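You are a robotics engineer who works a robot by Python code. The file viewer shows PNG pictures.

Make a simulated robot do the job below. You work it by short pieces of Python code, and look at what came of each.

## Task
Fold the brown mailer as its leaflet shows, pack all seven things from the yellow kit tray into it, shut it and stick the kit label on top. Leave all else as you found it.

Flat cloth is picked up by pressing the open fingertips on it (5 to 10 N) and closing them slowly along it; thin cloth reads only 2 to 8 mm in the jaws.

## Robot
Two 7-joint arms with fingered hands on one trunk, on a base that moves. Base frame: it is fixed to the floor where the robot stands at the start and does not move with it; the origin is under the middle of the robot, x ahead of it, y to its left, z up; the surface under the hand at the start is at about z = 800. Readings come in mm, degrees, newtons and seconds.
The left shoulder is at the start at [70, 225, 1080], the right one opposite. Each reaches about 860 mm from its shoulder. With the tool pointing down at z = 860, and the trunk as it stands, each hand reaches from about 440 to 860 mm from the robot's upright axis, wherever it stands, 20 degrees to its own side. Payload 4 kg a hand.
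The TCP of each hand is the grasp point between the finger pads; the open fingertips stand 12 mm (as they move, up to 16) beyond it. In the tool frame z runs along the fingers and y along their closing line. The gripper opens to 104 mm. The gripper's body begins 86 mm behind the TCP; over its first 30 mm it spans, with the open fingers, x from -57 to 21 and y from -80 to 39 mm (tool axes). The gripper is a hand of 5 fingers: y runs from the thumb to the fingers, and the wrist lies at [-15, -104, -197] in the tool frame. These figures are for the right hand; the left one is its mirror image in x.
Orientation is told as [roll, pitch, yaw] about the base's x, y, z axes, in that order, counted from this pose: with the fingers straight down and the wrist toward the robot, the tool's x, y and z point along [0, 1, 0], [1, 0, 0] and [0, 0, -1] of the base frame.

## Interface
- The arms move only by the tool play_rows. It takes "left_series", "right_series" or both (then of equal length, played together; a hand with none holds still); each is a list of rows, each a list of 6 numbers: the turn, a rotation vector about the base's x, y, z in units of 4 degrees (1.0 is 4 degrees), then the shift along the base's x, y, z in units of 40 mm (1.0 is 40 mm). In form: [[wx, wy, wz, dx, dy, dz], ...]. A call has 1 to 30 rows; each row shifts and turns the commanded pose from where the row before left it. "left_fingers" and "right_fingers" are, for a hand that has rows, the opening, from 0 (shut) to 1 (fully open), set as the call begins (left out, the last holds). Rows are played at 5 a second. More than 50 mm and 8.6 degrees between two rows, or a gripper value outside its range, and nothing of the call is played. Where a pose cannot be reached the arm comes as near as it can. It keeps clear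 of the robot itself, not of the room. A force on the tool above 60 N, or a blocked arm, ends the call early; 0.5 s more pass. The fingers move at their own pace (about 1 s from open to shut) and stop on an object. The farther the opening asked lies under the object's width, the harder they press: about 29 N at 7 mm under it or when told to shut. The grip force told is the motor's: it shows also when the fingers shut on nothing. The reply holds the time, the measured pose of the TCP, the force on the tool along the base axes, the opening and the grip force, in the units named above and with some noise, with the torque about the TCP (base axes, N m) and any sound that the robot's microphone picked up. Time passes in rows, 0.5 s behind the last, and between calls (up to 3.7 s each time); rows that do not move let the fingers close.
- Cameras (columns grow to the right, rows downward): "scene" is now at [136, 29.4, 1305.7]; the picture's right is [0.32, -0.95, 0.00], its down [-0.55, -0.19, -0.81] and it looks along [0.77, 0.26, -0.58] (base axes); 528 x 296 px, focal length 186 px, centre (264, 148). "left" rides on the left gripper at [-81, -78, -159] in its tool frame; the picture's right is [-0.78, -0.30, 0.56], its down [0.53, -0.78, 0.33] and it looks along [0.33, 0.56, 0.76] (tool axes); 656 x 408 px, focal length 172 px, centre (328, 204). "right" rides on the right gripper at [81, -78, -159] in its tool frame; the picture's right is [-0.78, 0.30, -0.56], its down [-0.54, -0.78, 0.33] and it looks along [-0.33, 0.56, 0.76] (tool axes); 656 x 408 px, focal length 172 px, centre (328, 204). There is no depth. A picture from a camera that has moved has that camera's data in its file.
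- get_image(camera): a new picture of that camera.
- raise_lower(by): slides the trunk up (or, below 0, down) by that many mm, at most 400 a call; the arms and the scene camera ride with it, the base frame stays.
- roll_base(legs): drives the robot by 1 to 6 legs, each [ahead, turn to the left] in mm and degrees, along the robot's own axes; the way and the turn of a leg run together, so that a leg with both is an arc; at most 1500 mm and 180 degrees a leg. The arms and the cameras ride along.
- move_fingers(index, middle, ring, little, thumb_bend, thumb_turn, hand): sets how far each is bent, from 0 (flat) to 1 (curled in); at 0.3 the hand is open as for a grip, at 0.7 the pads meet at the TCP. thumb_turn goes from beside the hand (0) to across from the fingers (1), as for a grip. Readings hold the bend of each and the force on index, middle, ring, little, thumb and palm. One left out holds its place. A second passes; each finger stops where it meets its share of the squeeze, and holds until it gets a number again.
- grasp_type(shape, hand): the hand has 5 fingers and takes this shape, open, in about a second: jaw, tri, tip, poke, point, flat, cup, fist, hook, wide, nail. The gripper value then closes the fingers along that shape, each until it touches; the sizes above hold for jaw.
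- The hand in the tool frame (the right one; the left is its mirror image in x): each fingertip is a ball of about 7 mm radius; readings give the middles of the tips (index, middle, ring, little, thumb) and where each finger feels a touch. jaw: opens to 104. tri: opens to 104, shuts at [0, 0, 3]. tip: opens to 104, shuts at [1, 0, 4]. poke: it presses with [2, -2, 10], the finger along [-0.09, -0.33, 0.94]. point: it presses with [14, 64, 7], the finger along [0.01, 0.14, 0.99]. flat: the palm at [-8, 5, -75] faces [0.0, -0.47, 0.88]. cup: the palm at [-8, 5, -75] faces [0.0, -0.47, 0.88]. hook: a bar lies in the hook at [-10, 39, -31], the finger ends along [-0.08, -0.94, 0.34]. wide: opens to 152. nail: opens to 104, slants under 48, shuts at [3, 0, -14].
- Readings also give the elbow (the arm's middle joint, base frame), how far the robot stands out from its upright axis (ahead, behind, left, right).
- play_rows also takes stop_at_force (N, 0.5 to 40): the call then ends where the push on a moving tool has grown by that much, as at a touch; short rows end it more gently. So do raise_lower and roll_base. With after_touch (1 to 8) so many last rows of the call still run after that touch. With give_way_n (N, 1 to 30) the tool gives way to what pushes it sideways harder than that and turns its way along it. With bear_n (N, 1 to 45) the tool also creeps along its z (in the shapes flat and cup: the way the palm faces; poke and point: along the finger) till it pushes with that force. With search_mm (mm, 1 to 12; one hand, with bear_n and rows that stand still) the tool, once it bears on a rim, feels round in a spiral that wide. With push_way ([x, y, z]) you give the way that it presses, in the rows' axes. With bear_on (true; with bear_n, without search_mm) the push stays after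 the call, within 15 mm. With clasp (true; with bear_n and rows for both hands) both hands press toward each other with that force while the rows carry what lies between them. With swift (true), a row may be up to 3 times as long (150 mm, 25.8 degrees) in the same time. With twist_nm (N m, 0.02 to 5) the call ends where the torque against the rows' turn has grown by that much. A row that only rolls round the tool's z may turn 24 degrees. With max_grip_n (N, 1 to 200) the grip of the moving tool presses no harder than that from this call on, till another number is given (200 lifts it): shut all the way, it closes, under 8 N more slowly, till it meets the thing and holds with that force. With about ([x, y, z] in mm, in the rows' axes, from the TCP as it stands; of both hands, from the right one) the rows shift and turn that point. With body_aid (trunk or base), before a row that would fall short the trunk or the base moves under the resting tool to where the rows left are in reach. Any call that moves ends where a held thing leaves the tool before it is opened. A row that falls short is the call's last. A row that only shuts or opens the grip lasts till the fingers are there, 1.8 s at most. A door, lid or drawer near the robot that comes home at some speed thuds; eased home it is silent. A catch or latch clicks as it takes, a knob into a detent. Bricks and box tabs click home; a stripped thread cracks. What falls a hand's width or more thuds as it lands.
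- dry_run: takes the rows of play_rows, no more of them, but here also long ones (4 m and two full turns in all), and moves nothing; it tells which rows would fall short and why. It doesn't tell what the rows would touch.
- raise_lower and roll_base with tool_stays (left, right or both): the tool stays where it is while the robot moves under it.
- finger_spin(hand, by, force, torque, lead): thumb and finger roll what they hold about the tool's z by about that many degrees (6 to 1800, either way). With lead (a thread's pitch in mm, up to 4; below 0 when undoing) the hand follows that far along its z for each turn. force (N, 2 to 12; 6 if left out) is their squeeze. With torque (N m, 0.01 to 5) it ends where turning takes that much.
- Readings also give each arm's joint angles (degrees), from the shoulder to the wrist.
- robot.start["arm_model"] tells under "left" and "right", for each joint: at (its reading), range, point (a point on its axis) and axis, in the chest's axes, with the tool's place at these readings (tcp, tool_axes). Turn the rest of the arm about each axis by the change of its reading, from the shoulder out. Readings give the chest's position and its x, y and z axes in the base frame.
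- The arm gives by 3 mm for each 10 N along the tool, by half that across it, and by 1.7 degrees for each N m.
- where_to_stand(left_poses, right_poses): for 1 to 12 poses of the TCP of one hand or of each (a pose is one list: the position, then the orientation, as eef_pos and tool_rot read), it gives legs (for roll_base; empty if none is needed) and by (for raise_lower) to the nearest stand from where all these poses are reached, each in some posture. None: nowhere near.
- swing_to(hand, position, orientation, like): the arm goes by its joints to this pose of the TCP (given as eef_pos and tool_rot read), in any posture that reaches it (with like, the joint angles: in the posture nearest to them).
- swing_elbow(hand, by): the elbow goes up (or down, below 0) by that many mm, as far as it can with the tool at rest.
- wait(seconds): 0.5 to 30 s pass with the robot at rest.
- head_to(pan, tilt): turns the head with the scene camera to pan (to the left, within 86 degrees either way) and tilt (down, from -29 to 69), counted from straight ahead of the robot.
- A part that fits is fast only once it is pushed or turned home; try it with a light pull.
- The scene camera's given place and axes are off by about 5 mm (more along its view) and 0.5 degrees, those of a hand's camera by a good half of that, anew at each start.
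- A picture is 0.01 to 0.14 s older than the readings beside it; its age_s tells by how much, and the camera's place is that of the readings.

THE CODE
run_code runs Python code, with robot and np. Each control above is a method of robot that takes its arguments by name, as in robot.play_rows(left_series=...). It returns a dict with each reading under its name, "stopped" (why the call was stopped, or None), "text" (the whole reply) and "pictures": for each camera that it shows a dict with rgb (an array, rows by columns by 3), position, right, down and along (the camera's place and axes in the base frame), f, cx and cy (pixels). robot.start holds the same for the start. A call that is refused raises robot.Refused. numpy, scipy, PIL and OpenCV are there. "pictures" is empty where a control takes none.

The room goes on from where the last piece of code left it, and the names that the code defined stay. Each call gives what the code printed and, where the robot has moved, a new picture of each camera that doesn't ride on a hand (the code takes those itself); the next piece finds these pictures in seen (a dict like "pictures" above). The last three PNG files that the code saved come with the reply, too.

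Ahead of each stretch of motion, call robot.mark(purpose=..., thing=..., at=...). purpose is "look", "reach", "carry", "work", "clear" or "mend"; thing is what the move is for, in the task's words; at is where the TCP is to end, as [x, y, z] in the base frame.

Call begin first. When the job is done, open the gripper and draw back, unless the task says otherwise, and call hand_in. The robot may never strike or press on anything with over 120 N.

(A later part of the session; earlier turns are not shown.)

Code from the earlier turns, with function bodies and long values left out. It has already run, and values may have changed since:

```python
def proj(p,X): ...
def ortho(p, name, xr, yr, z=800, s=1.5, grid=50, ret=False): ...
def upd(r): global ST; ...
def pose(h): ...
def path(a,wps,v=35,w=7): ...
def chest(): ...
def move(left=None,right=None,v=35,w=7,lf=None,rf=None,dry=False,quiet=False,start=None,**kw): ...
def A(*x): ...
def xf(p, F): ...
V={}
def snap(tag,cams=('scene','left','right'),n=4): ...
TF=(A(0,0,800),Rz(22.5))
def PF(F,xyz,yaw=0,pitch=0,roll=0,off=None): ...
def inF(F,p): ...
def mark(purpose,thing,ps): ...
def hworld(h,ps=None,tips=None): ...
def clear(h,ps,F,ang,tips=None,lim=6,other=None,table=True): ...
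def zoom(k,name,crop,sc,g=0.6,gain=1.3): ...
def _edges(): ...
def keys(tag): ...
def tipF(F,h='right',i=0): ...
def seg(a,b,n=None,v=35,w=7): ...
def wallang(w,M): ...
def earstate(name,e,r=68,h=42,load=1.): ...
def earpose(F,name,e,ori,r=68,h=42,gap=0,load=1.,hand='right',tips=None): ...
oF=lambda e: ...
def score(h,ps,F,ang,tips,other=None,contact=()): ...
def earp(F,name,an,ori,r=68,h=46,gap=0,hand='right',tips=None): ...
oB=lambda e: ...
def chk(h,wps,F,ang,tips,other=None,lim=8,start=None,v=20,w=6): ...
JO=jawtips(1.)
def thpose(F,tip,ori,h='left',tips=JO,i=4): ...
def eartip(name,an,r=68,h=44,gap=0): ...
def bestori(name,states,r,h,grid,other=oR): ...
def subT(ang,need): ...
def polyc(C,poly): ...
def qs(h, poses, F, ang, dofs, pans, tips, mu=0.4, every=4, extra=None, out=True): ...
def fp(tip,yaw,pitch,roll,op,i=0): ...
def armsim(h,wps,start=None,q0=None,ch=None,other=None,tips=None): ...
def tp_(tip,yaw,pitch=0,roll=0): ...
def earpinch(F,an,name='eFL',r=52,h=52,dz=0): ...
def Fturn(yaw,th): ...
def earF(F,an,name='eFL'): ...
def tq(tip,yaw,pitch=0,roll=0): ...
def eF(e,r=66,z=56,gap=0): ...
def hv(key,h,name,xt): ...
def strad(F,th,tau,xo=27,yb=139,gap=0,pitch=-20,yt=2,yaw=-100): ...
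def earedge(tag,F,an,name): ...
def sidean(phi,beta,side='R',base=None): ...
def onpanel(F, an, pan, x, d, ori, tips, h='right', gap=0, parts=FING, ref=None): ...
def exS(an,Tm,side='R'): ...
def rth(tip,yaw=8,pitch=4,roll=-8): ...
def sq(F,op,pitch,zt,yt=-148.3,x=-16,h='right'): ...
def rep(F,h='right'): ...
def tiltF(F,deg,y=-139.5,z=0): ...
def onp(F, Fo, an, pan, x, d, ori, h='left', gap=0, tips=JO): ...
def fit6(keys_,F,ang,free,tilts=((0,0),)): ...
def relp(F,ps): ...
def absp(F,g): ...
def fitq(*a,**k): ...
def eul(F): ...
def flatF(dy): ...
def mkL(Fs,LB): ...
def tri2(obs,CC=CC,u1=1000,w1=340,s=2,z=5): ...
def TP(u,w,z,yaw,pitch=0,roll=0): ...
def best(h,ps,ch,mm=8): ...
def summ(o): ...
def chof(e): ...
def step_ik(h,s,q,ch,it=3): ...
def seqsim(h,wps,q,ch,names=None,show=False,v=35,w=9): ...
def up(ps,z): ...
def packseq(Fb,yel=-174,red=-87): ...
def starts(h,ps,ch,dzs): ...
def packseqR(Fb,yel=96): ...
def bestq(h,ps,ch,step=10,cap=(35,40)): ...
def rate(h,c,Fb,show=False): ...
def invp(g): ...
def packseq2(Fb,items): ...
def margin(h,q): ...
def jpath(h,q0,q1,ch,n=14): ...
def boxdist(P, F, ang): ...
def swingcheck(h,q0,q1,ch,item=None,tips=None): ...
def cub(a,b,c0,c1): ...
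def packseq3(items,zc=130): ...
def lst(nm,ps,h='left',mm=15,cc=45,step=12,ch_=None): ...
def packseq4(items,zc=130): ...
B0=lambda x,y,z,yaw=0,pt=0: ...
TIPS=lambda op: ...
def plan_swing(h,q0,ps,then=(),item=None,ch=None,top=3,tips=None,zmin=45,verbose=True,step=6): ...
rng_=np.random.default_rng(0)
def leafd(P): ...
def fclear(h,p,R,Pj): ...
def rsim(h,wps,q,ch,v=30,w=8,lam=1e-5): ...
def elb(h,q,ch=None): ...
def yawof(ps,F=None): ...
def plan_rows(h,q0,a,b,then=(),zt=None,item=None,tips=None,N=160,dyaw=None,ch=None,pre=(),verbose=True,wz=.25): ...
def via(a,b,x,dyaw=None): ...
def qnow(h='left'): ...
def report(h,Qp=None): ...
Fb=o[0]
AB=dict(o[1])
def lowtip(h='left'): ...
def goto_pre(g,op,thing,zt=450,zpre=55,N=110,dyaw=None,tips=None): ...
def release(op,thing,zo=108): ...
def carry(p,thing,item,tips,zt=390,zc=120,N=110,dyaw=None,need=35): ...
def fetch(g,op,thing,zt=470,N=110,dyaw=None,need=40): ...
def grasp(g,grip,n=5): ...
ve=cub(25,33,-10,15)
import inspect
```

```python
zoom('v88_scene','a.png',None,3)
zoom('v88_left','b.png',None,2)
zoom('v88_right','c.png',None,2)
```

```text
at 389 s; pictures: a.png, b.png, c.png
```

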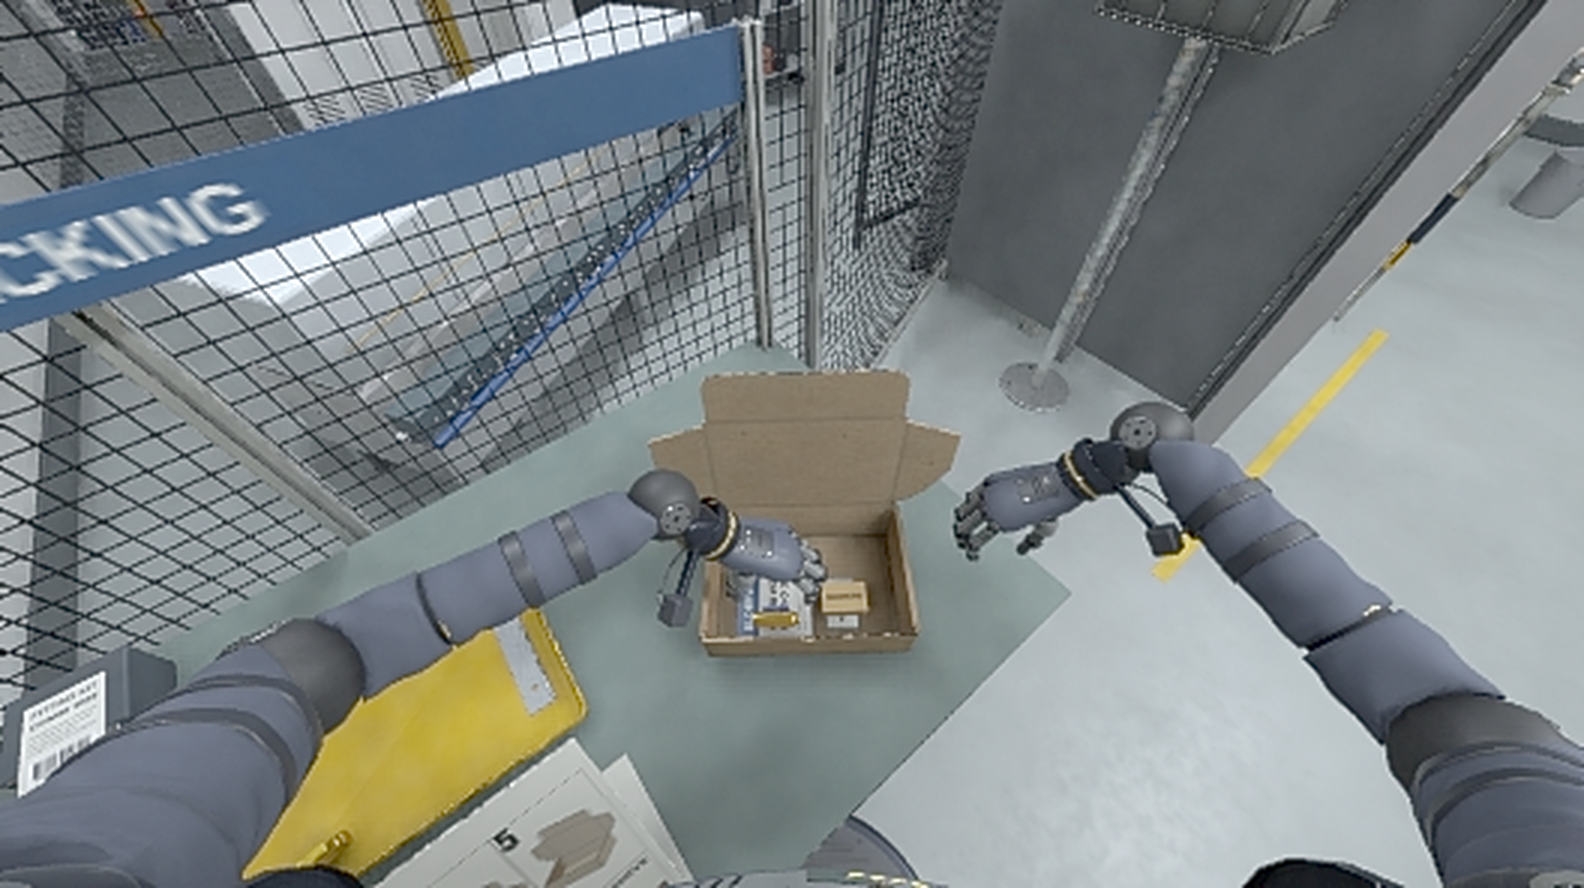

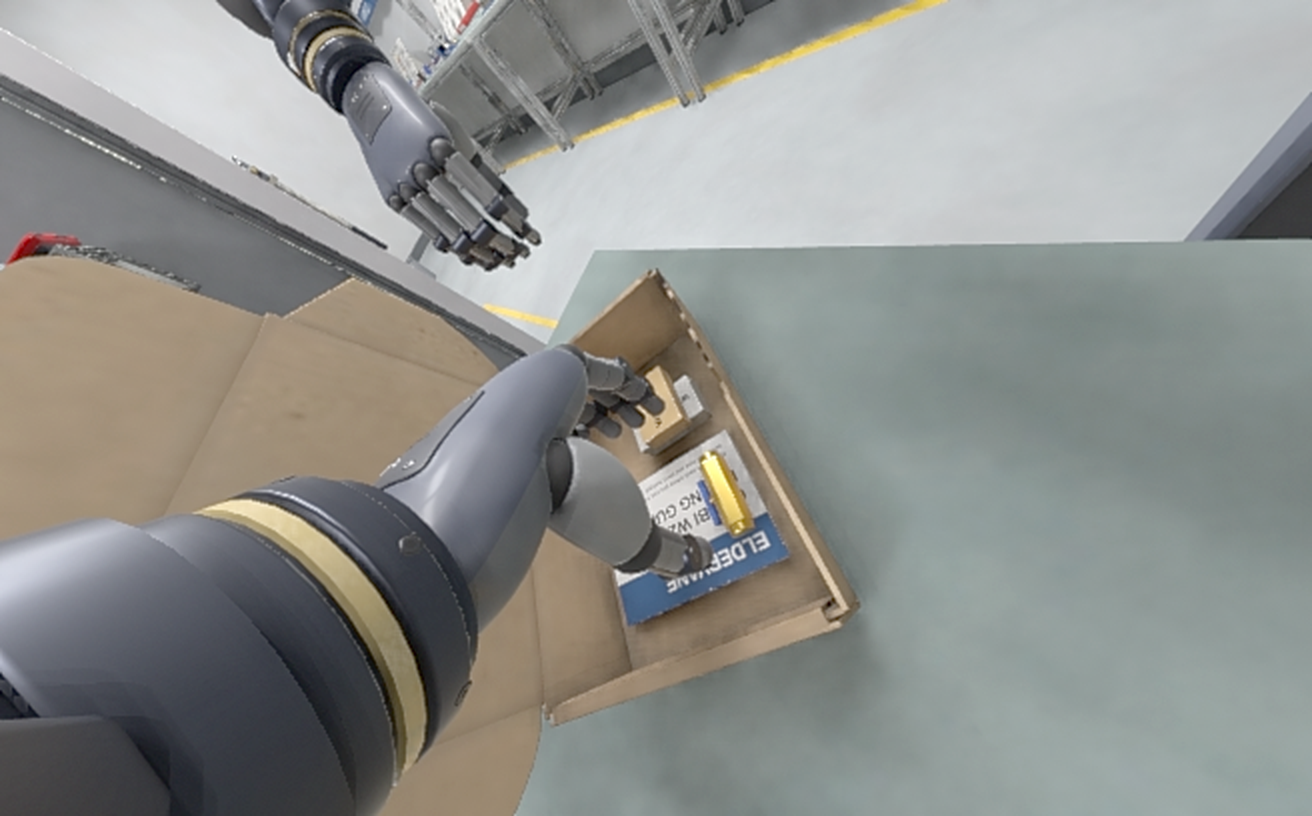

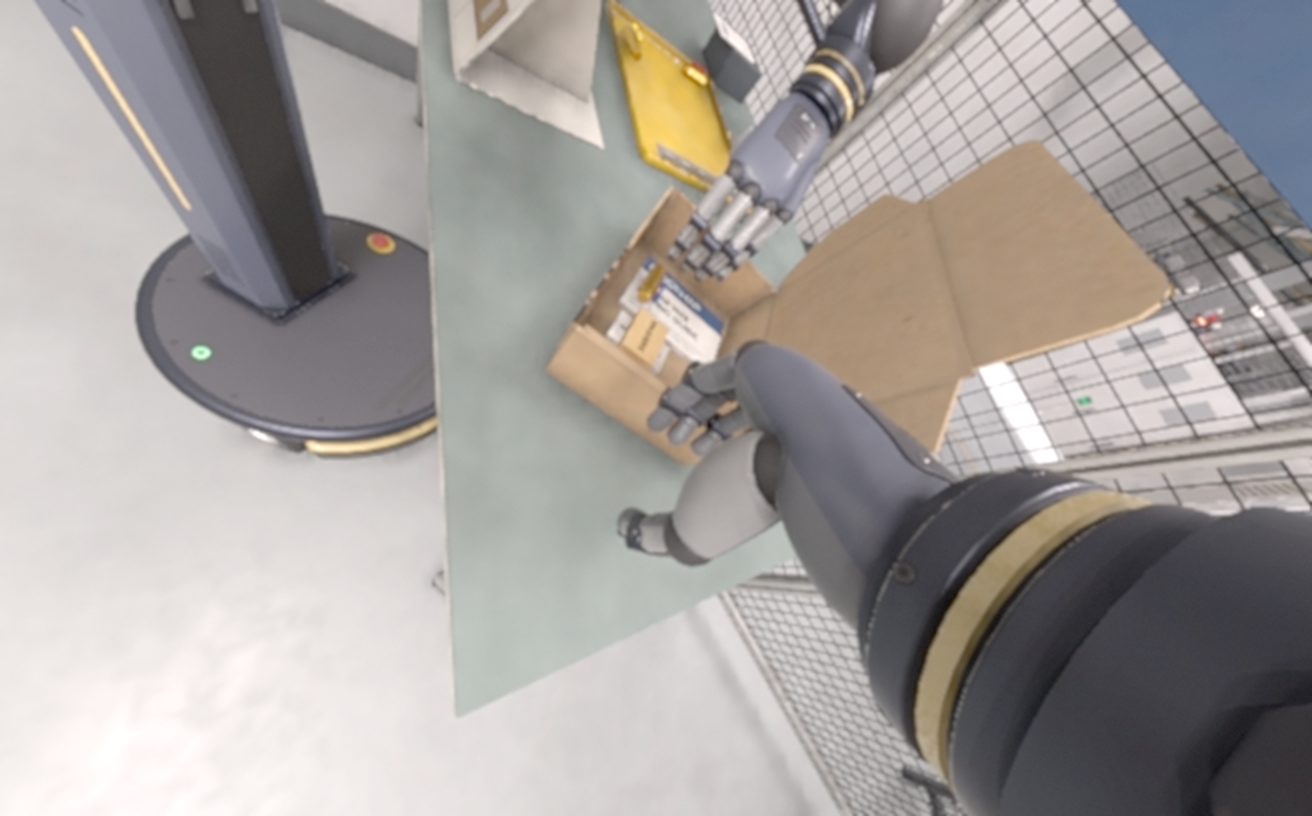

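```python
gY=TP(633.8,70.5,16.5,-83,0,-8)
pY=B0(-8,45,23,-90)
print(ST['left_opening'],ST['left_fingertips'])
for zt in (450,470):
    v_,Q=goto_pre(gY,.62,'yellow valve',zt=zt,zpre=52,N=140)
    print(rsim('left',[pose('left'),v_,up(gY,52),gY],qnow(),chest())[:3],[np.round(q).astype(int) for q in Q])
    v2,Q2=plan_rows('left',Q[2],up(gY,60),up(pY,120),[pY,up(pY,110)],item=ve,tips=TIPS(.6),pre=[gY],N=110,zt=390)
    print([np.round(q).astype(int) for q in Q2])
```

```text
77.8 [[-5.6, 45.4, 3.5], [10.3, 45.4, 4.4], [27.2, 45.8, 0.2], [42.1, 46.6, -13.4], [-1.0, -46.0, 3.4]]
  via [-54  63  58  17  -1] mg 29 leaf 44 j6 0 box 14 [-37  87 -43  75  15  45  34] [572 139 547]
(np.float64(28.913584450068598), np.float64(43.97121656294229), np.float64(0.03901716071872961)) [array([  6,  78, -45, 125,  44, -50,  47]), array([-34,  85, -45,  73,  13,  45,  36]), array([-28,  77, -45,  65,   2,  46,  41]), array([-37,  87, -43,  75,  15,  45,  34])]
  via [ 49   3   2 -12   1] mg 30 leaf 60 j6 31 box 15 [  43   29  -71   85 -103   53  133] [ 628 -141  369]
[array([  2,  73, -46,  99, -49,  33,  87]), array([  44,   29,  -70,   87, -103,   54,  134]), array([  38,   22,  -71,   69, -100,   46,  118]), array([  43,   29,  -71,   85, -103,   53,  133])]
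  via [-52  42  22  -6   7] mg 30 leaf 10 j6 1 box 15 [-36  87 -44  75  15  45  34] [572 139 547]
(np.float64(32.262770566449205), np.float64(9.575529057670039), np.float64(1.195270803168705)) [array([-14,  83, -38, 119,  37,  -7,  12]), array([-33,  85, -46,  73,  13,  45,  35]), array([-27,  77, -46,  65,   2,  46,  41]), array([-36,  87, -44,  75,  15,  45,  34])]
  via [ 45   2   1 -14  -4] mg 31 leaf 62 j6 37 box 14 [  43   29  -71   85 -103   52  133] [ 629 -141  370]
[array([  4,  71, -45,  94, -46,  42,  85]), array([  44,   29,  -71,   87, -103,   53,  134]), array([ 38,  22, -72,  69, -99,  46, 119]), array([  43,   29,  -71,   85, -103,   52,  133])]
at 389 s; pictures: none, as the robot has not moved
```

```python
print(np.round(qnow()))
lst('yellow pre',up(gY,55))
qs=plan_swing('left',qnow(),up(gY,60),[gY,up(gY,60)],tips=TIPS(.6),top=5)
def plan_rows2(h,q0,a,b,then=(),zt=None,item=None,tips=None,N=300,dyaw=None,ch=None,pre=(),wz=.25,j6min=15,x0=None):
    ch=ch or chest();tips=JO if tips is None else tips
    if pre: q0=rsim(h,list(pre)+[a],q0,ch)[3][-1]
    sig=A(60,45,35,18,18)
    def ev(x):
        v_=via(a,b,x,dyaw);M,C,J6,Q=rsim(h,[a,v_,b]+list(then),q0.copy(),ch)
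        bx=999
        for s in path(a,[v_,b],v=60,w=20):
            n,Cc,r=hworld(h,s,tips)
            if item is not None: Cc=np.r_[Cc,s[0]+item@s[1].T];r=np.r_[r,np.zeros(len(item))]
            bx=min(bx,(boxdist(Cc,Fb,AB)-r).min())
        ze=elb(h,Q[-1],ch)[2]
        sc=min(M,24)*1.5+min(C,65)+min(J6,25)*.6+4*min(J6-j6min,0)+2*min(bx,14)-2*np.sum((x/sig)**2)-(wz*abs(ze-zt) if zt else 0)
        return sc,x,M,C,J6,bx,Q,v_
    bst=ev(np.zeros(5) if x0 is None else A(*x0))
    for i in range(N):
        x=bst[1]*(i>N/3)+rng_.normal(size=5)*sig*(1.2 if i<=N/3 else .35);x[1]=abs(x[1])
        o=ev(x)
        if o[0]>bst[0]: bst=o
    print('  via',np.round(bst[1]).astype(int),'mg %.0f leaf %.0f j6 %.0f box %.0f'%bst[2:6],np.round(bst[6][-1]).astype(int),np.round(elb(h,bst[6][-1],ch)).astype(int))
    return bst[7],bst[6]
import time
t0=time.time()
vY,QY=plan_rows2('left',qnow(),pose('left'),up(gY,52),[gY,up(gY,60)],tips=TIPS(.6),zt=450,N=240)
print([np.round(q).astype(int) for q in QY],time.time()-t0)
```

```text
[ 36.  31. -67.  94.  69. -54. -43.]
yellow pre
  sc -72 [-42  38  38  75  95 -77 -97] mg 24 leaf -1/-11 box -8 zmin 4 dev 77 tilt 16 [384 139 383]
  sc -81 [-44  41  35  75 100 -73 -98] mg 21 leaf 6/-7 box -9 zmin 0 dev 75 tilt 17 [390 149 398]
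  sc -88 [-47  44  32  75 105 -70 -99] mg 19 leaf 13/-3 box -9 zmin -3 dev 74 tilt 18 [397 158 412]
  sc -95 [ -50   47   29   75  110  -66 -100] mg 16 leaf 21/0 box -9 zmin -7 dev 75 tilt 19 [406 165 427]
  sc -99 [ -52   50   26   75  115  -63 -102] mg 13 leaf 29/5 box -9 zmin -10 dev 77 tilt 20 [416 171 442]
  via [-142   64   50  -15  -24] mg 5 leaf 60 j6 25 box 15 [ -61   65   12   75  143  -50 -114] [472 180 499]
[array([-19,  70, -16,  96, 146, -25, -66]), array([ -58,   63,   10,   73,  141,  -51, -114]), array([ -46,   60,    1,   65,  138,  -53, -116]), array([ -61,   65,   12,   75,  143,  -50, -114])] 22.44786787033081
at 389 s; pictures: none, as the robot has not moved
```

```python
am=robot.start['arm_model']['left']
print(am if not isinstance(am,dict) else {k:(v if k!='joints' else [(j['at'],j['range']) for j in v]) for k,v in am.items()})
for roll in (-20,-14,-8,0,8):
    g=TP(633.8,70.5,16.5,-83,0,roll)
    tl=(TIPS(.55)*A(-1,1,1))@g[1].T+g[0]
    print(roll,np.round(tl[:,2]-800,1))
    lst('  z45',up(g,45),mm=10,cc=50,step=6)
```

```text
{'at': [-22.18, 67.31, 63.55, 96.07, 78.91, -93.53, -14.27], 'range': [[-66.0, 170.0], [-23.0, 147.0], [-147.0, 147.0], [2.0, 144.0], [-164.0, 164.0], [-115.0, 115.0], [-172.0, 172.0]], 'point': [[69.9, 154.8, 0.1], [69.9, 224.8, 0.1], [55.5, 316.2, -35.2], [36.3, 536.2, -105.8], [107.9, 579.7, -49.0], [262.9, 631.5, 84.1], [296.1, 631.5, 40.2]], 'axis': [[0.0, -1.0, -0.0002], [0.9261, 0.0001, -0.3774], [0.1456, -0.9227, 0.357], [0.6741, -0.1717, -0.7184], [-0.7355, -0.2458, -0.6314], [0.1966, -0.9692, 0.1482], [-0.6019, 0.0001, 0.7986]], 'slides': [False, False, False, False, False, False, False], 'tcp': [367.4, 616.5, -113.1], 'tool_axes': [[0.0002, 1.0, 0.0001], [1.0, -0.0002, 0.0001], [0.0001, 0.0001, -1.0]]}
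-20 [14.   9.   6.9 15.1 13.9]
  z45
     [-37  52  17  60 113 -76 -98] mg 29 leaf 54 [456 146 411]
     [-38  55  12  60 118 -73 -99] mg 28 leaf 64 [465 151 423]
     [ -39   58    8   60  124  -71 -101] mg 27 leaf 73 [474 154 434]
     [ -40   61    3   60  130  -68 -103] mg 26 leaf 82 [484 156 445]
     [ -40   63   -2   60  136  -66 -105] mg 26 leaf 90 [495 156 455]
     [ -39   66   -8   60  142  -64 -108] mg 22 leaf 96 [506 155 465]
     [ -38   69  -14   60  148  -62 -111] mg 16 leaf 96 [518 153 474]
     [  44   34  136   60  -67 -103 -155] mg 11 leaf 96 [634 -76 382]
-14 [13.3 10.   9.7 19.6 13.8]
  z45
     [ -44   53   18   66  117  -67 -101] mg 22 leaf 56 [443 160 429]
     [ -46   56   14   66  123  -65 -103] mg 20 leaf 65 [454 164 442]
     [ -47   59   10   66  129  -62 -105] mg 19 leaf 74 [465 166 454]
     [ -48   62    6   66  135  -59 -108] mg 18 leaf 80 [477 167 465]
     [ -48   65    1   66  142  -57 -111] mg 18 leaf 80 [490 166 476]
     [ -48   68   -4   66  148  -55 -114] mg 16 leaf 80 [503 164 485]
     [  46   33  136   66  -64 -102 -162] mg 10 leaf 80 [638 -86 384]
     [  43   31  132   66  -58 -105 -160] mg 10 leaf 80 [628 -91 371]
-8 [12.7 11.  12.6 24.2 13.8]
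  z45
     [ -51   54   19   72  122  -58 -106] mg 15 leaf 57 [434 171 448]
     [ -53   57   15   72  129  -56 -108] mg 13 leaf 65 [446 174 461]
     [ -55   60   11   72  135  -53 -111] mg 11 leaf 66 [460 176 473]
     [ -56   64    7   72  142  -50 -115] mg 10 leaf 66 [473 175 485]
     [  34   84 -121   72 -153  -47 -153] mg 11 leaf 66 [592 121 535]
0 [11.9 12.5 16.5 30.1 13.7]
  z45
8 [11.3 14.1 20.4 35.7 13.8]
  z45
at 389 s; pictures: none, as the robot has not moved
```

```python
gY=TP(633.8,70.5,18,-83,0,-15)
vY,QY=plan_rows2('left',qnow(),pose('left'),up(gY,52),[gY,up(gY,60)],tips=TIPS(.6),zt=455,N=200,x0=(-120,60,45,-12,-15))
print([np.round(q).astype(int) for q in QY])
print(np.round(inF(TF,vY[0])),np.round(yawof(vY)))
for ro in (0,-8):
    pY=PF(Fb,(-8,45,23),-90,0,ro)
    v2,Q2=plan_rows2('left',QY[2],up(gY,60),up(pY,120),[pY,up(pY,110)],item=ve,tips=TIPS(.5),pre=[gY],N=150,zt=390)
    print([np.round(q).astype(int) for q in Q2], clear('left',pY,Fb,AB,TIPS(.6),lim=15))
```

```text
via [-134   58   53  -10  -26] mg 13 leaf 63 j6 27 box 14 [ -53   68    3   69  146  -56 -111] [498 169 494]
[array([-16,  71, -20,  94, 145, -27, -59]), array([ -50,   67,    1,   67,  144,  -57, -111]), array([ -37,   62,   -7,   59,  139,  -60, -112]), array([ -53,   68,    3,   69,  146,  -56, -111])]
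[ 715. -235.  152.] [-52. -10. -33.]
  via [ 90   2  27 -24  -4] mg 13 leaf 68 j6 29 box 15 [ 42  29 -70  85  77 -53 -48] [ 626 -140  367]
[array([-20,  59, -15,  90, 140, -35, -95]), array([ 43,  29, -69,  87,  76, -54, -46]), array([ 37,  22, -70,  69,  80, -47, -62]), array([ 42,  29, -70,  85,  77, -53, -48])] idx/base:10 mid/base:10 th/base:11 idx/table:12 mid/table:12 th/table:13 ring/base:14
  via [ 54  23  42 -11 -21] mg 13 leaf 79 j6 32 box 14 [ 43  25 -67  78  84 -60 -51] [ 623 -159  365]
[array([-20,  68, -21,  96, 143, -32, -68]), array([ 44,  26, -67,  80,  83, -61, -49]), array([ 39,  18, -67,  60,  86, -55, -65]), array([ 43,  25, -67,  78,  84, -60, -51])] mid/base:9 ring/base:10 idx/base:10 mid/table:11 th/base:11 ring/table:12 idx/table:12 th/table:13
at 389 s; pictures: none, as the robot has not moved
```

```python
mark('reach','yellow valve in the kit tray',gY)
r=move(left=[vY,up(gY,52)],lf=.62,v=42,w=8,quiet=True);report('left',QY[1]);print(r['stopped'],ST['left_opening'],ST['left_fingertips'])
snap('v89',['scene','left'])
ortho(xf(V['v89_left'],TF),'a.png',(570,720),(-10,160),z=13,s=5,grid=20)
ortho(xf(V['v89_scene'],TF),'b.png',(570,900),(-240,170),z=13,s=2.5,grid=50)
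zoom('v89_left','c.png',None,2)
```

```text
q [ -49   62    8   68  134  -60 -106] elb [475 168 467] leaf 77 pred [ -50   67    1   67  144  -57 -111] tcp [631.6  68.8  51.7] [-82.9   0.  -14.9]
None 94.6 [[-6.4, 53.7, 4.2], [11.2, 54.0, 3.3], [27.3, 54.3, 0.1], [43.6, 54.4, -16.3], [-0.1, -55.5, 3.2]]
at 393 s; pictures: scene, a.png, b.png, c.png
```

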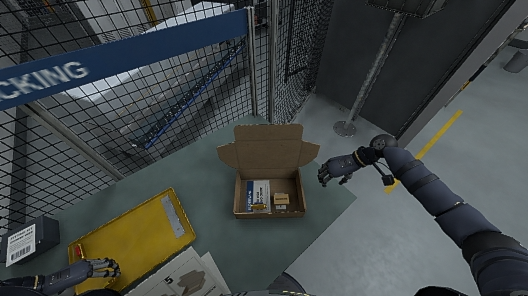

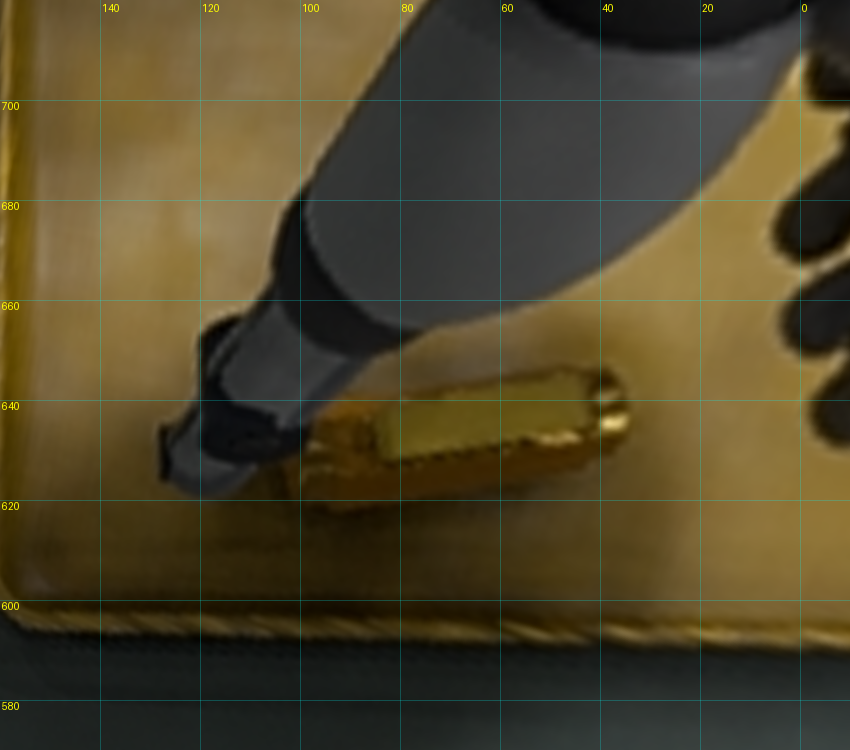

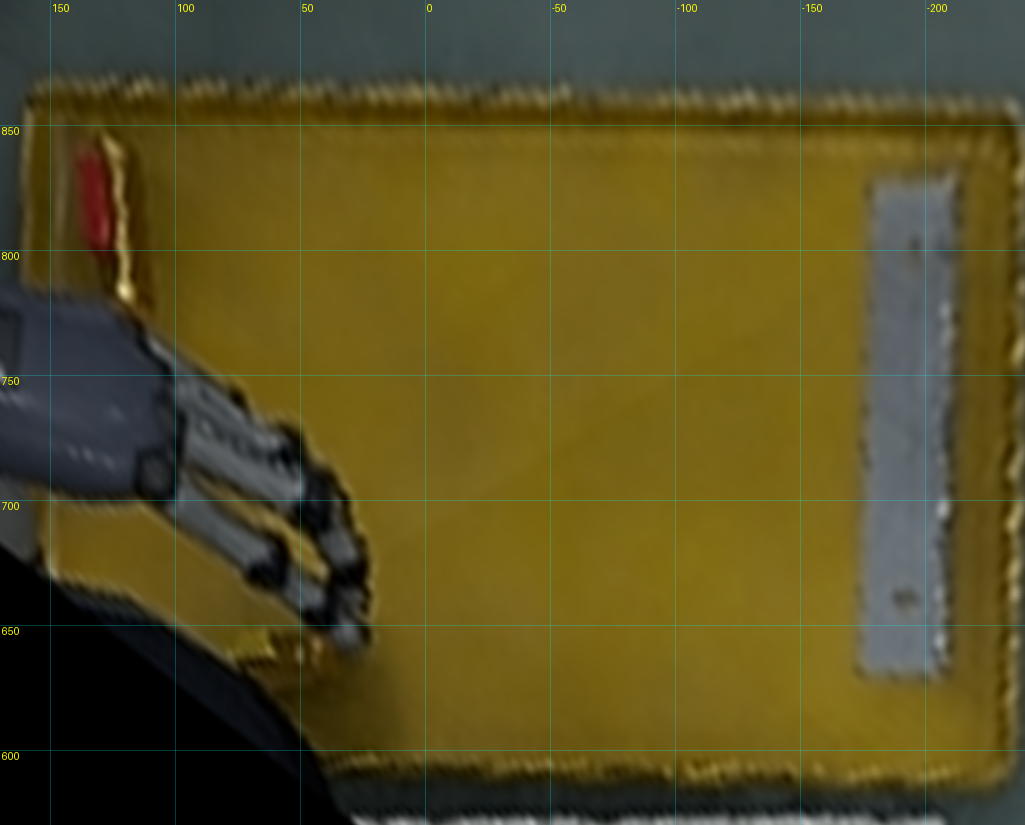

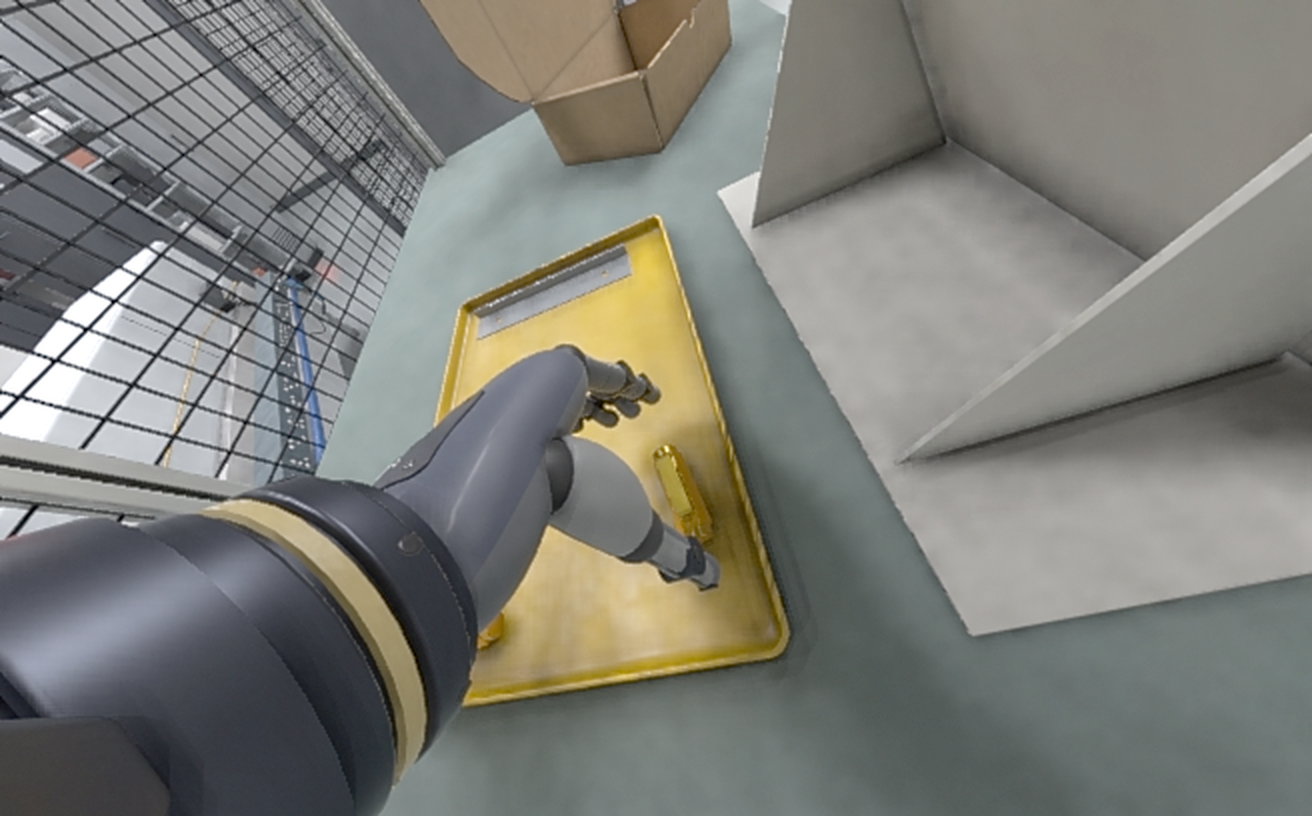

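```python
gY=TP(633.2,68.5,18,-83.8,0,-15)
ok=grasp(gY,18);print(ok,ST['left_opening'],ST['left_fingertips']);report('left')
snap('v90',['left'])
zoom('v90_left','c.png',(260,140,420,320),5)
```

```text
down [0.9 1.1 3.4] None [634.2  69.   19.2]
   tips [[628.6, 40.4, 17.6], [648.1, 36.0, 13.1], [662.4, 45.1, 13.0], [629.8, 106.6, 16.4]] ff [7.2, 10.7, 0.2, 0.1, 15.2, 0.1] F [ 0.7 -1.   3. ] op 52.2 grip 18.3 []
True 52.2 [[-7.4, 27.7, 4.0], [12.0, 34.1, 3.6], [26.7, 26.6, -0.2], [42.0, 28.3, -11.0], [0.8, -38.0, 2.7]]
  q [ -37   58    0   59  129  -63 -109] elb [477 152 431] leaf 63  tcp [633.8  68.8  19.4] [-83.8  -0.3 -14.7]
at 397 s; pictures: scene, c.png
```

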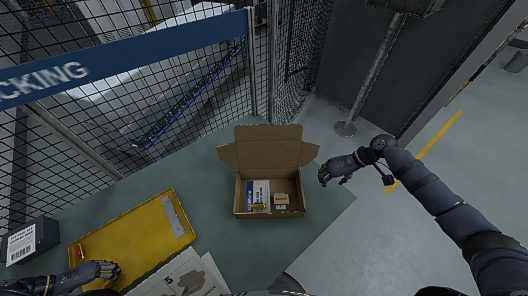

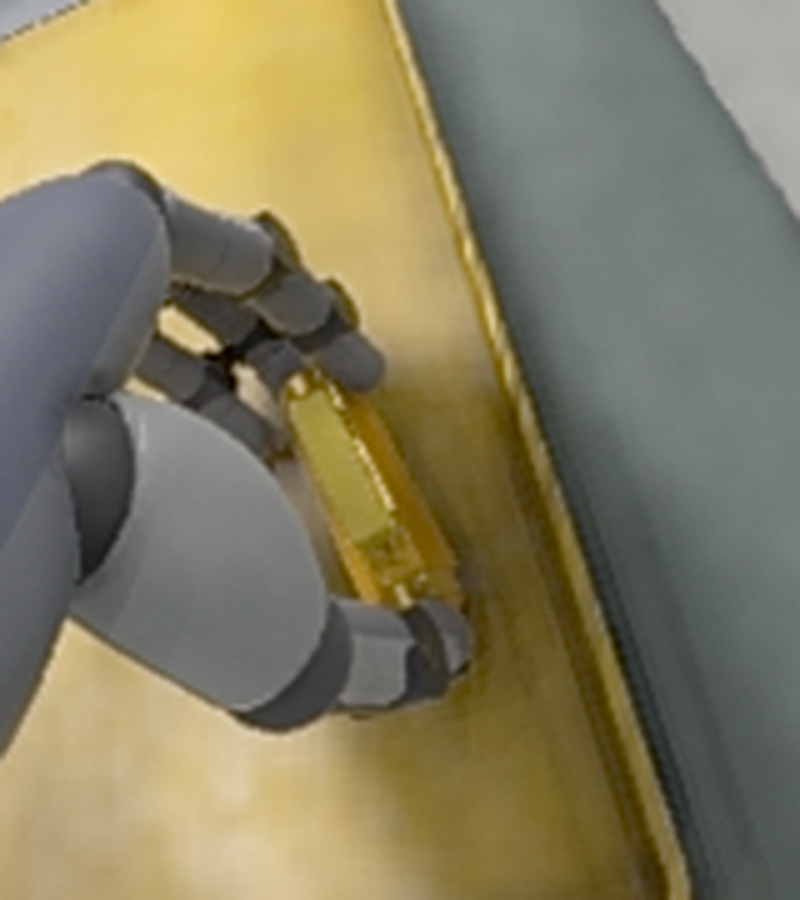

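```python
g0=pose('left');a=up(g0,55)
pY=PF(Fb,(-8,45,25.5),-90,0,-10)
print(clear('left',pY,Fb,AB,TIPS(.6),lim=15))
v2,Q2=plan_rows2('left',qnow(),a,up(pY,122),[pY,up(pY,110)],item=ve,tips=TIPS(.5),pre=[g0],N=150,zt=385,x0=(54,23,42,-11,-21))
M,C,_,_=rsim('left',[g0,a,v2,up(pY,122),pY],qnow(),chest());print(M,C,[np.round(q).astype(int) for q in Q2])
f0=A(*ST['left_fingertips'][0],*ST['left_fingertips'][1],*ST['left_fingertips'][4])
if M>8 and C>45:
    mark('carry','yellow valve: into the mailer',pY)
    r=move(left=[(*up(g0,27),1),(*up(g0,42),1)],quiet=True);rep(TF,'left')
    f1=A(*ST['left_fingertips'][0],*ST['left_fingertips'][1],*ST['left_fingertips'][4]);print(np.round(f1-f0,1))
    if not r['stopped'] and np.abs(f1-f0).max()<2.5:
        r=move(left=[(*a,1),v2,up(pY,122),up(pY,40),(*up(pY,30),1)],v=38,w=7.5,quiet=True);rep(Fb,'left');report('left',Q2[2])
snap('v91',['left','right'])
zoom('v91_left','c.png',(260,120,440,320),5)
zoom('v91_right','b.png',(260,70,420,250),5)
```

```text
mid/base:11 ring/base:12 mid/table:13 idx/base:13 th/base:13 ring/table:14
  via [ 39   6  51 -11 -21] mg 17 leaf 73 j6 27 box 7 [ 43  24 -65  76  84 -63 -52] [ 616 -165  361]
16.834981140538538 72.54328418009015 [array([-29,  60, -11,  98, 135, -27, -62]), array([ 43,  25, -64,  78,  84, -64, -50]), array([ 39,  17, -65,  58,  86, -58, -66]), array([ 43,  24, -65,  76,  84, -63, -52])]
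   tips [[629.4, 42.3, 39.0], [648.6, 32.5, 32.0], [662.0, 47.4, 33.4], [629.6, 103.1, 37.6]] ff [5.7, 12.5, 0.0, 0.0, 15.1, 0.0] F [-0.6 -1.1 -1.7] op 49.0 grip 18.0 []
[ 1.  -4.1 -1.2  0.8  1.4  1.3 -0.3  1.2 -0.4]
at 398 s; pictures: scene, c.png, b.png
```

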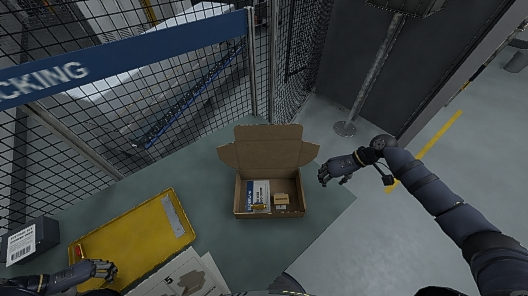

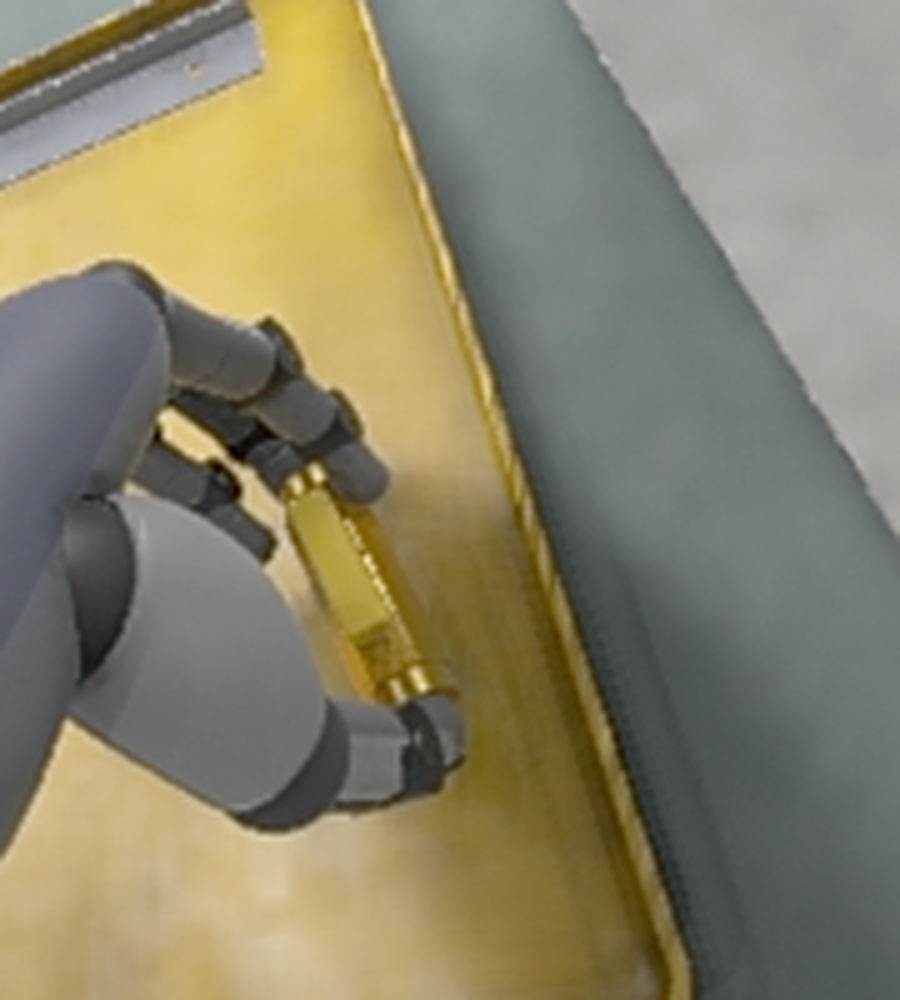

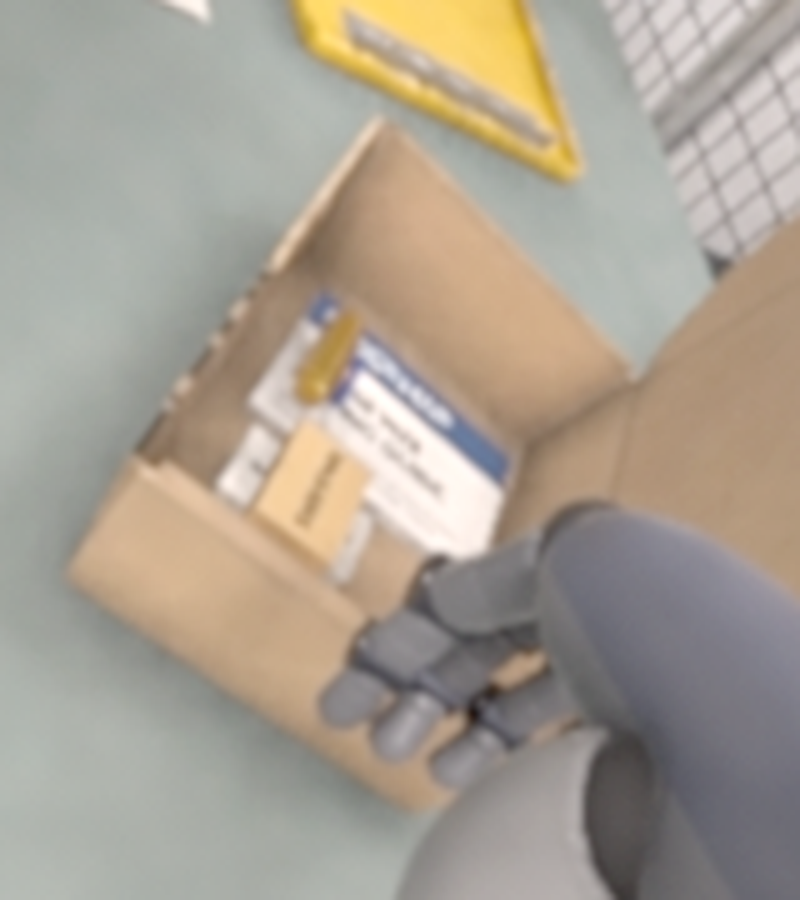

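```python
print(ST['left_fingertips'],ST['left_finger forces'],ST['time'] if 'time' in ST else '')
for i in range(3):
    r=robot.get_image(camera='left');print(r.get('time'),r.get('left_fingertips'),r.get('left_finger forces'),r.get('left_opening'))
print(r['text'])
```

```text
[[-6.4, 23.6, 2.8], [12.8, 35.5, 4.9], [26.9, 22.1, -0.3], [42.2, 26.3, -12.0], [0.5, -36.8, 2.3]] [5.7, 12.5, 0.0, 0.0, 15.1, 0.0] 397.6
None None None None
None None None None
None None None None
taken
at 398 s; pictures: none, as the robot has not moved
```

```python
r=upd(robot.wait(seconds=0.5));print(ST['time'],ST['left_fingertips'],ST['left_finger forces'],ST['left_opening'],ST['left_contact_force'])
print([k for k in ST if 'touch' in k], [ST[k] for k in ST if 'touch' in k and 'left' in k])
snap('v92',['left'])
zoom('v92_left','c.png',(290,190,390,290),9)
```

```text
398.1 [[-6.4, 23.6, 2.8], [12.8, 35.5, 4.9], [26.9, 22.1, -0.3], [42.2, 26.3, -12.0], [0.5, -36.8, 2.3]] [5.9, 12.5, 0.1, 0.0, 15.2, 0.0] 49.0 [0.0, 0.9, -1.2]
['left_touch'] [[[-2.7, 24.4, 5.5], [12.2, 30.1, 5.1], None, None, [1.0, -32.2, 2.9]]]
at 398 s; pictures: scene, c.png
```

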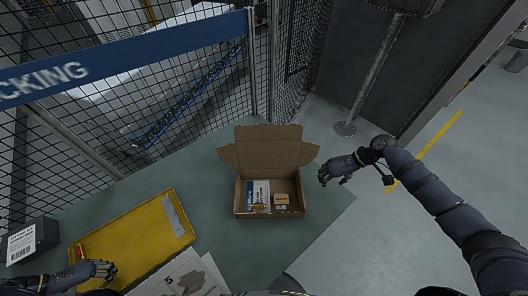

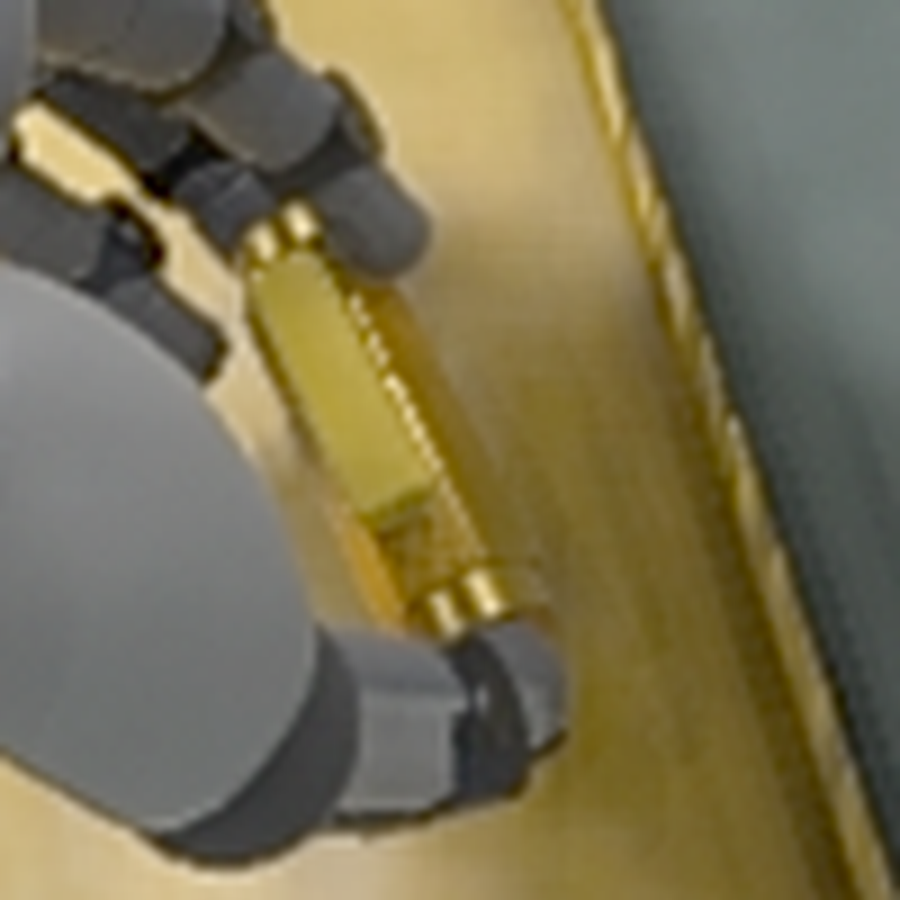

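```python
g0=pose('left');a=up(g0,58)
ve2=ve+A(0,0,6)
pY=PF(Fb,(-10,45,27),-90,0,-11)
v2,Q2=plan_rows2('left',qnow(),a,up(pY,126),[pY,up(pY,110)],item=ve2,tips=TIPS(.5),pre=[g0],N=150,zt=385,x0=(45,22,48,-11,-18))
M,C,_,_=rsim('left',[g0,a,v2,up(pY,126),pY],qnow(),chest());print(M,C,[np.round(q).astype(int) for q in Q2])
if M>8 and C>45:
    mark('carry','yellow valve: into the mailer',pY)
    r=move(left=[(*a,1),v2,up(pY,126),up(pY,42),(*pY,2)],v=34,w=7,quiet=True);rep(Fb,'left');report('left',Q2[2]);print(r['stopped'])
snap('v93',['left','right'])
zoom('v93_left','c.png',(260,120,440,320),5)
zoom('v93_right','b.png',(260,70,420,250),5)
```

```text
via [ 46  11  32 -14 -14] mg 16 leaf 65 j6 39 box 6 [ 40  22 -60  75  81 -66 -52] [ 607 -166  352]
16.09897033995582 64.88748179349489 [array([-20,  62, -16,  95, 129, -40, -69]), array([ 41,  23, -60,  77,  81, -68, -50]), array([ 37,  15, -61,  57,  82, -61, -66]), array([ 40,  22, -60,  75,  81, -66, -52])]
   tips [[-18.0, 22.1, 28.0], [-2.1, 10.9, 22.7], [14.7, 24.7, 24.7], [-11.9, 83.5, 27.2]] ff [7.8, 13.2, 0.1, 0.1, 15.6, 0.0] F [0.1 0.4 0. ] op 48.2 grip 17.8 []
  q [ 36  16 -60  59  82 -62 -66] elb [ 578 -186  330] leaf 62 pred [ 37  15 -61  57  82 -61 -66] tcp [ 563.6 -515.5   29.6] [-126.8   -0.1  -11.2]
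None
at 403 s; pictures: scene, c.png, b.png
```

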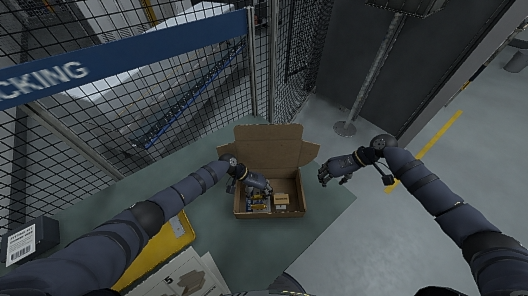

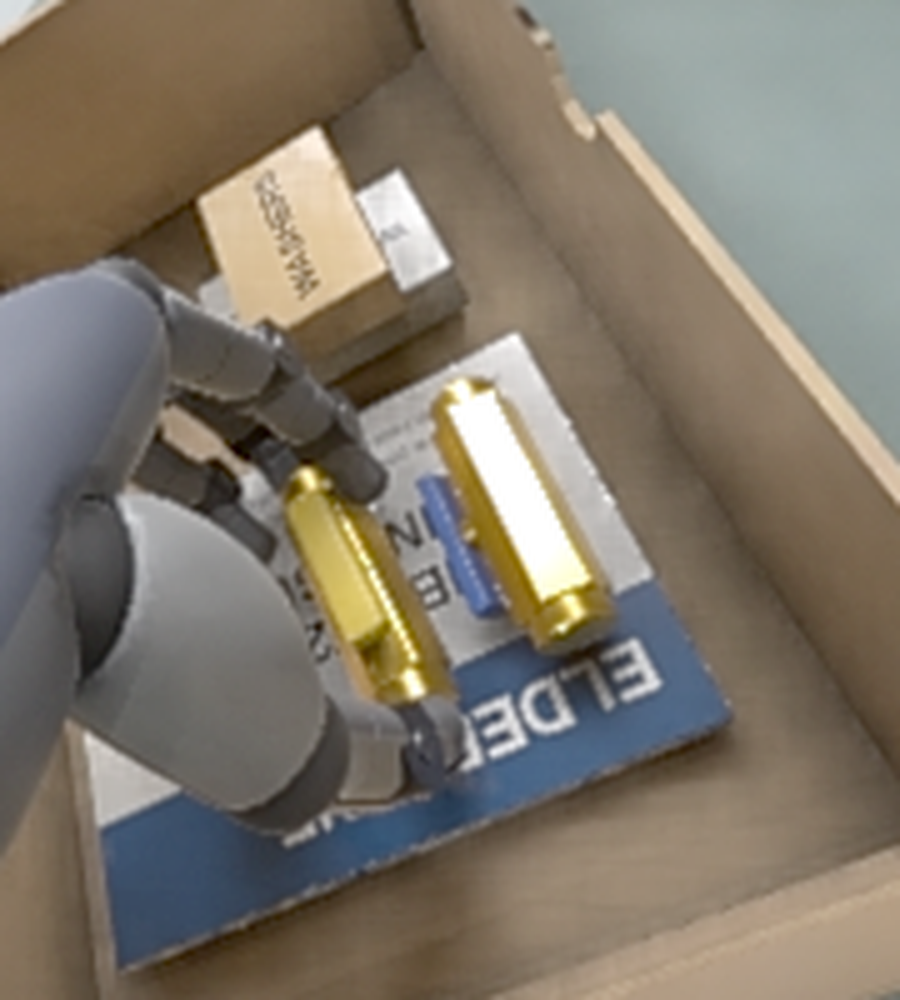

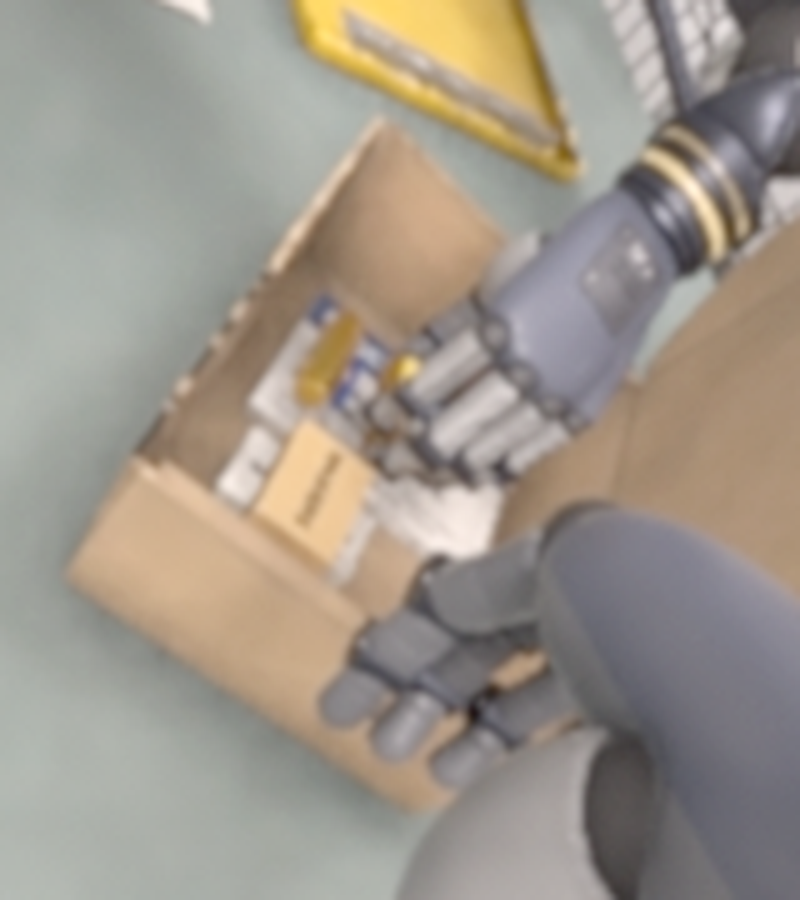

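```python
zoom('v89_left','a.png',(225,105,340,185),10)
ks=[k for k in V if k.endswith('_left')]
out=[]
for k in ks:
    p=xf(V[k],TF);c=A(733,-191,5)
    uv,w=proj(p,c[None]);d=np.linalg.norm(A(*p['position'])-c)
    if w[0]>0 and 20<uv[0,0]<636 and 20<uv[0,1]<388 and d<520: out.append((round(d),k,np.round(uv[0]),np.round(p['position'])))
for o in sorted(out,key=lambda x:x[0]): print(o)
ortho(xf(V['v93_scene'],TF),'b.png',(610,860),(-250,-150),z=4,s=4,grid=20)
```

```text
(275, 'v82_left', array([363., 160.]), array([745., -11., 212.]))
(287, 'v86_left', array([277., 224.]), array([597.,  -8., 179.]))
(306, 'v80_left', array([287., 247.]), array([586., -19., 211.]))
(307, 'v81_left', array([298., 263.]), array([587., -41., 229.]))
(308, 'v85_left', array([292., 227.]), array([599.,  -6., 212.]))
(323, 'v76_left', array([344., 103.]), array([655.,  72., 174.]))
(345, 'v77_left', array([355., 122.]), array([654.,  71., 215.]))
(346, 'v75_left', array([356., 125.]), array([656.,  65., 223.]))
(410, 'v90_left', array([265., 141.]), array([589., 143., 196.]))
(420, 'v91_left', array([271., 147.]), array([590., 142., 217.]))
(420, 'v92_left', array([271., 147.]), array([590., 142., 217.]))
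(427, 'v89_left', array([275., 149.]), array([586., 142., 228.]))
(513, 'v35_left', array([212., 292.]), array([ 526., -596.,  243.]))
Traceback (most recent call last):
  File "code216", line 9, in <module>
    ortho(xf(V['v93_scene'],TF),'b.png',(610,860),(-250,-150),z=4,s=4,grid=20)
             ~^^^^^^^^^^^^^
KeyError: 'v93_scene'
at 403 s; pictures: a.png
```

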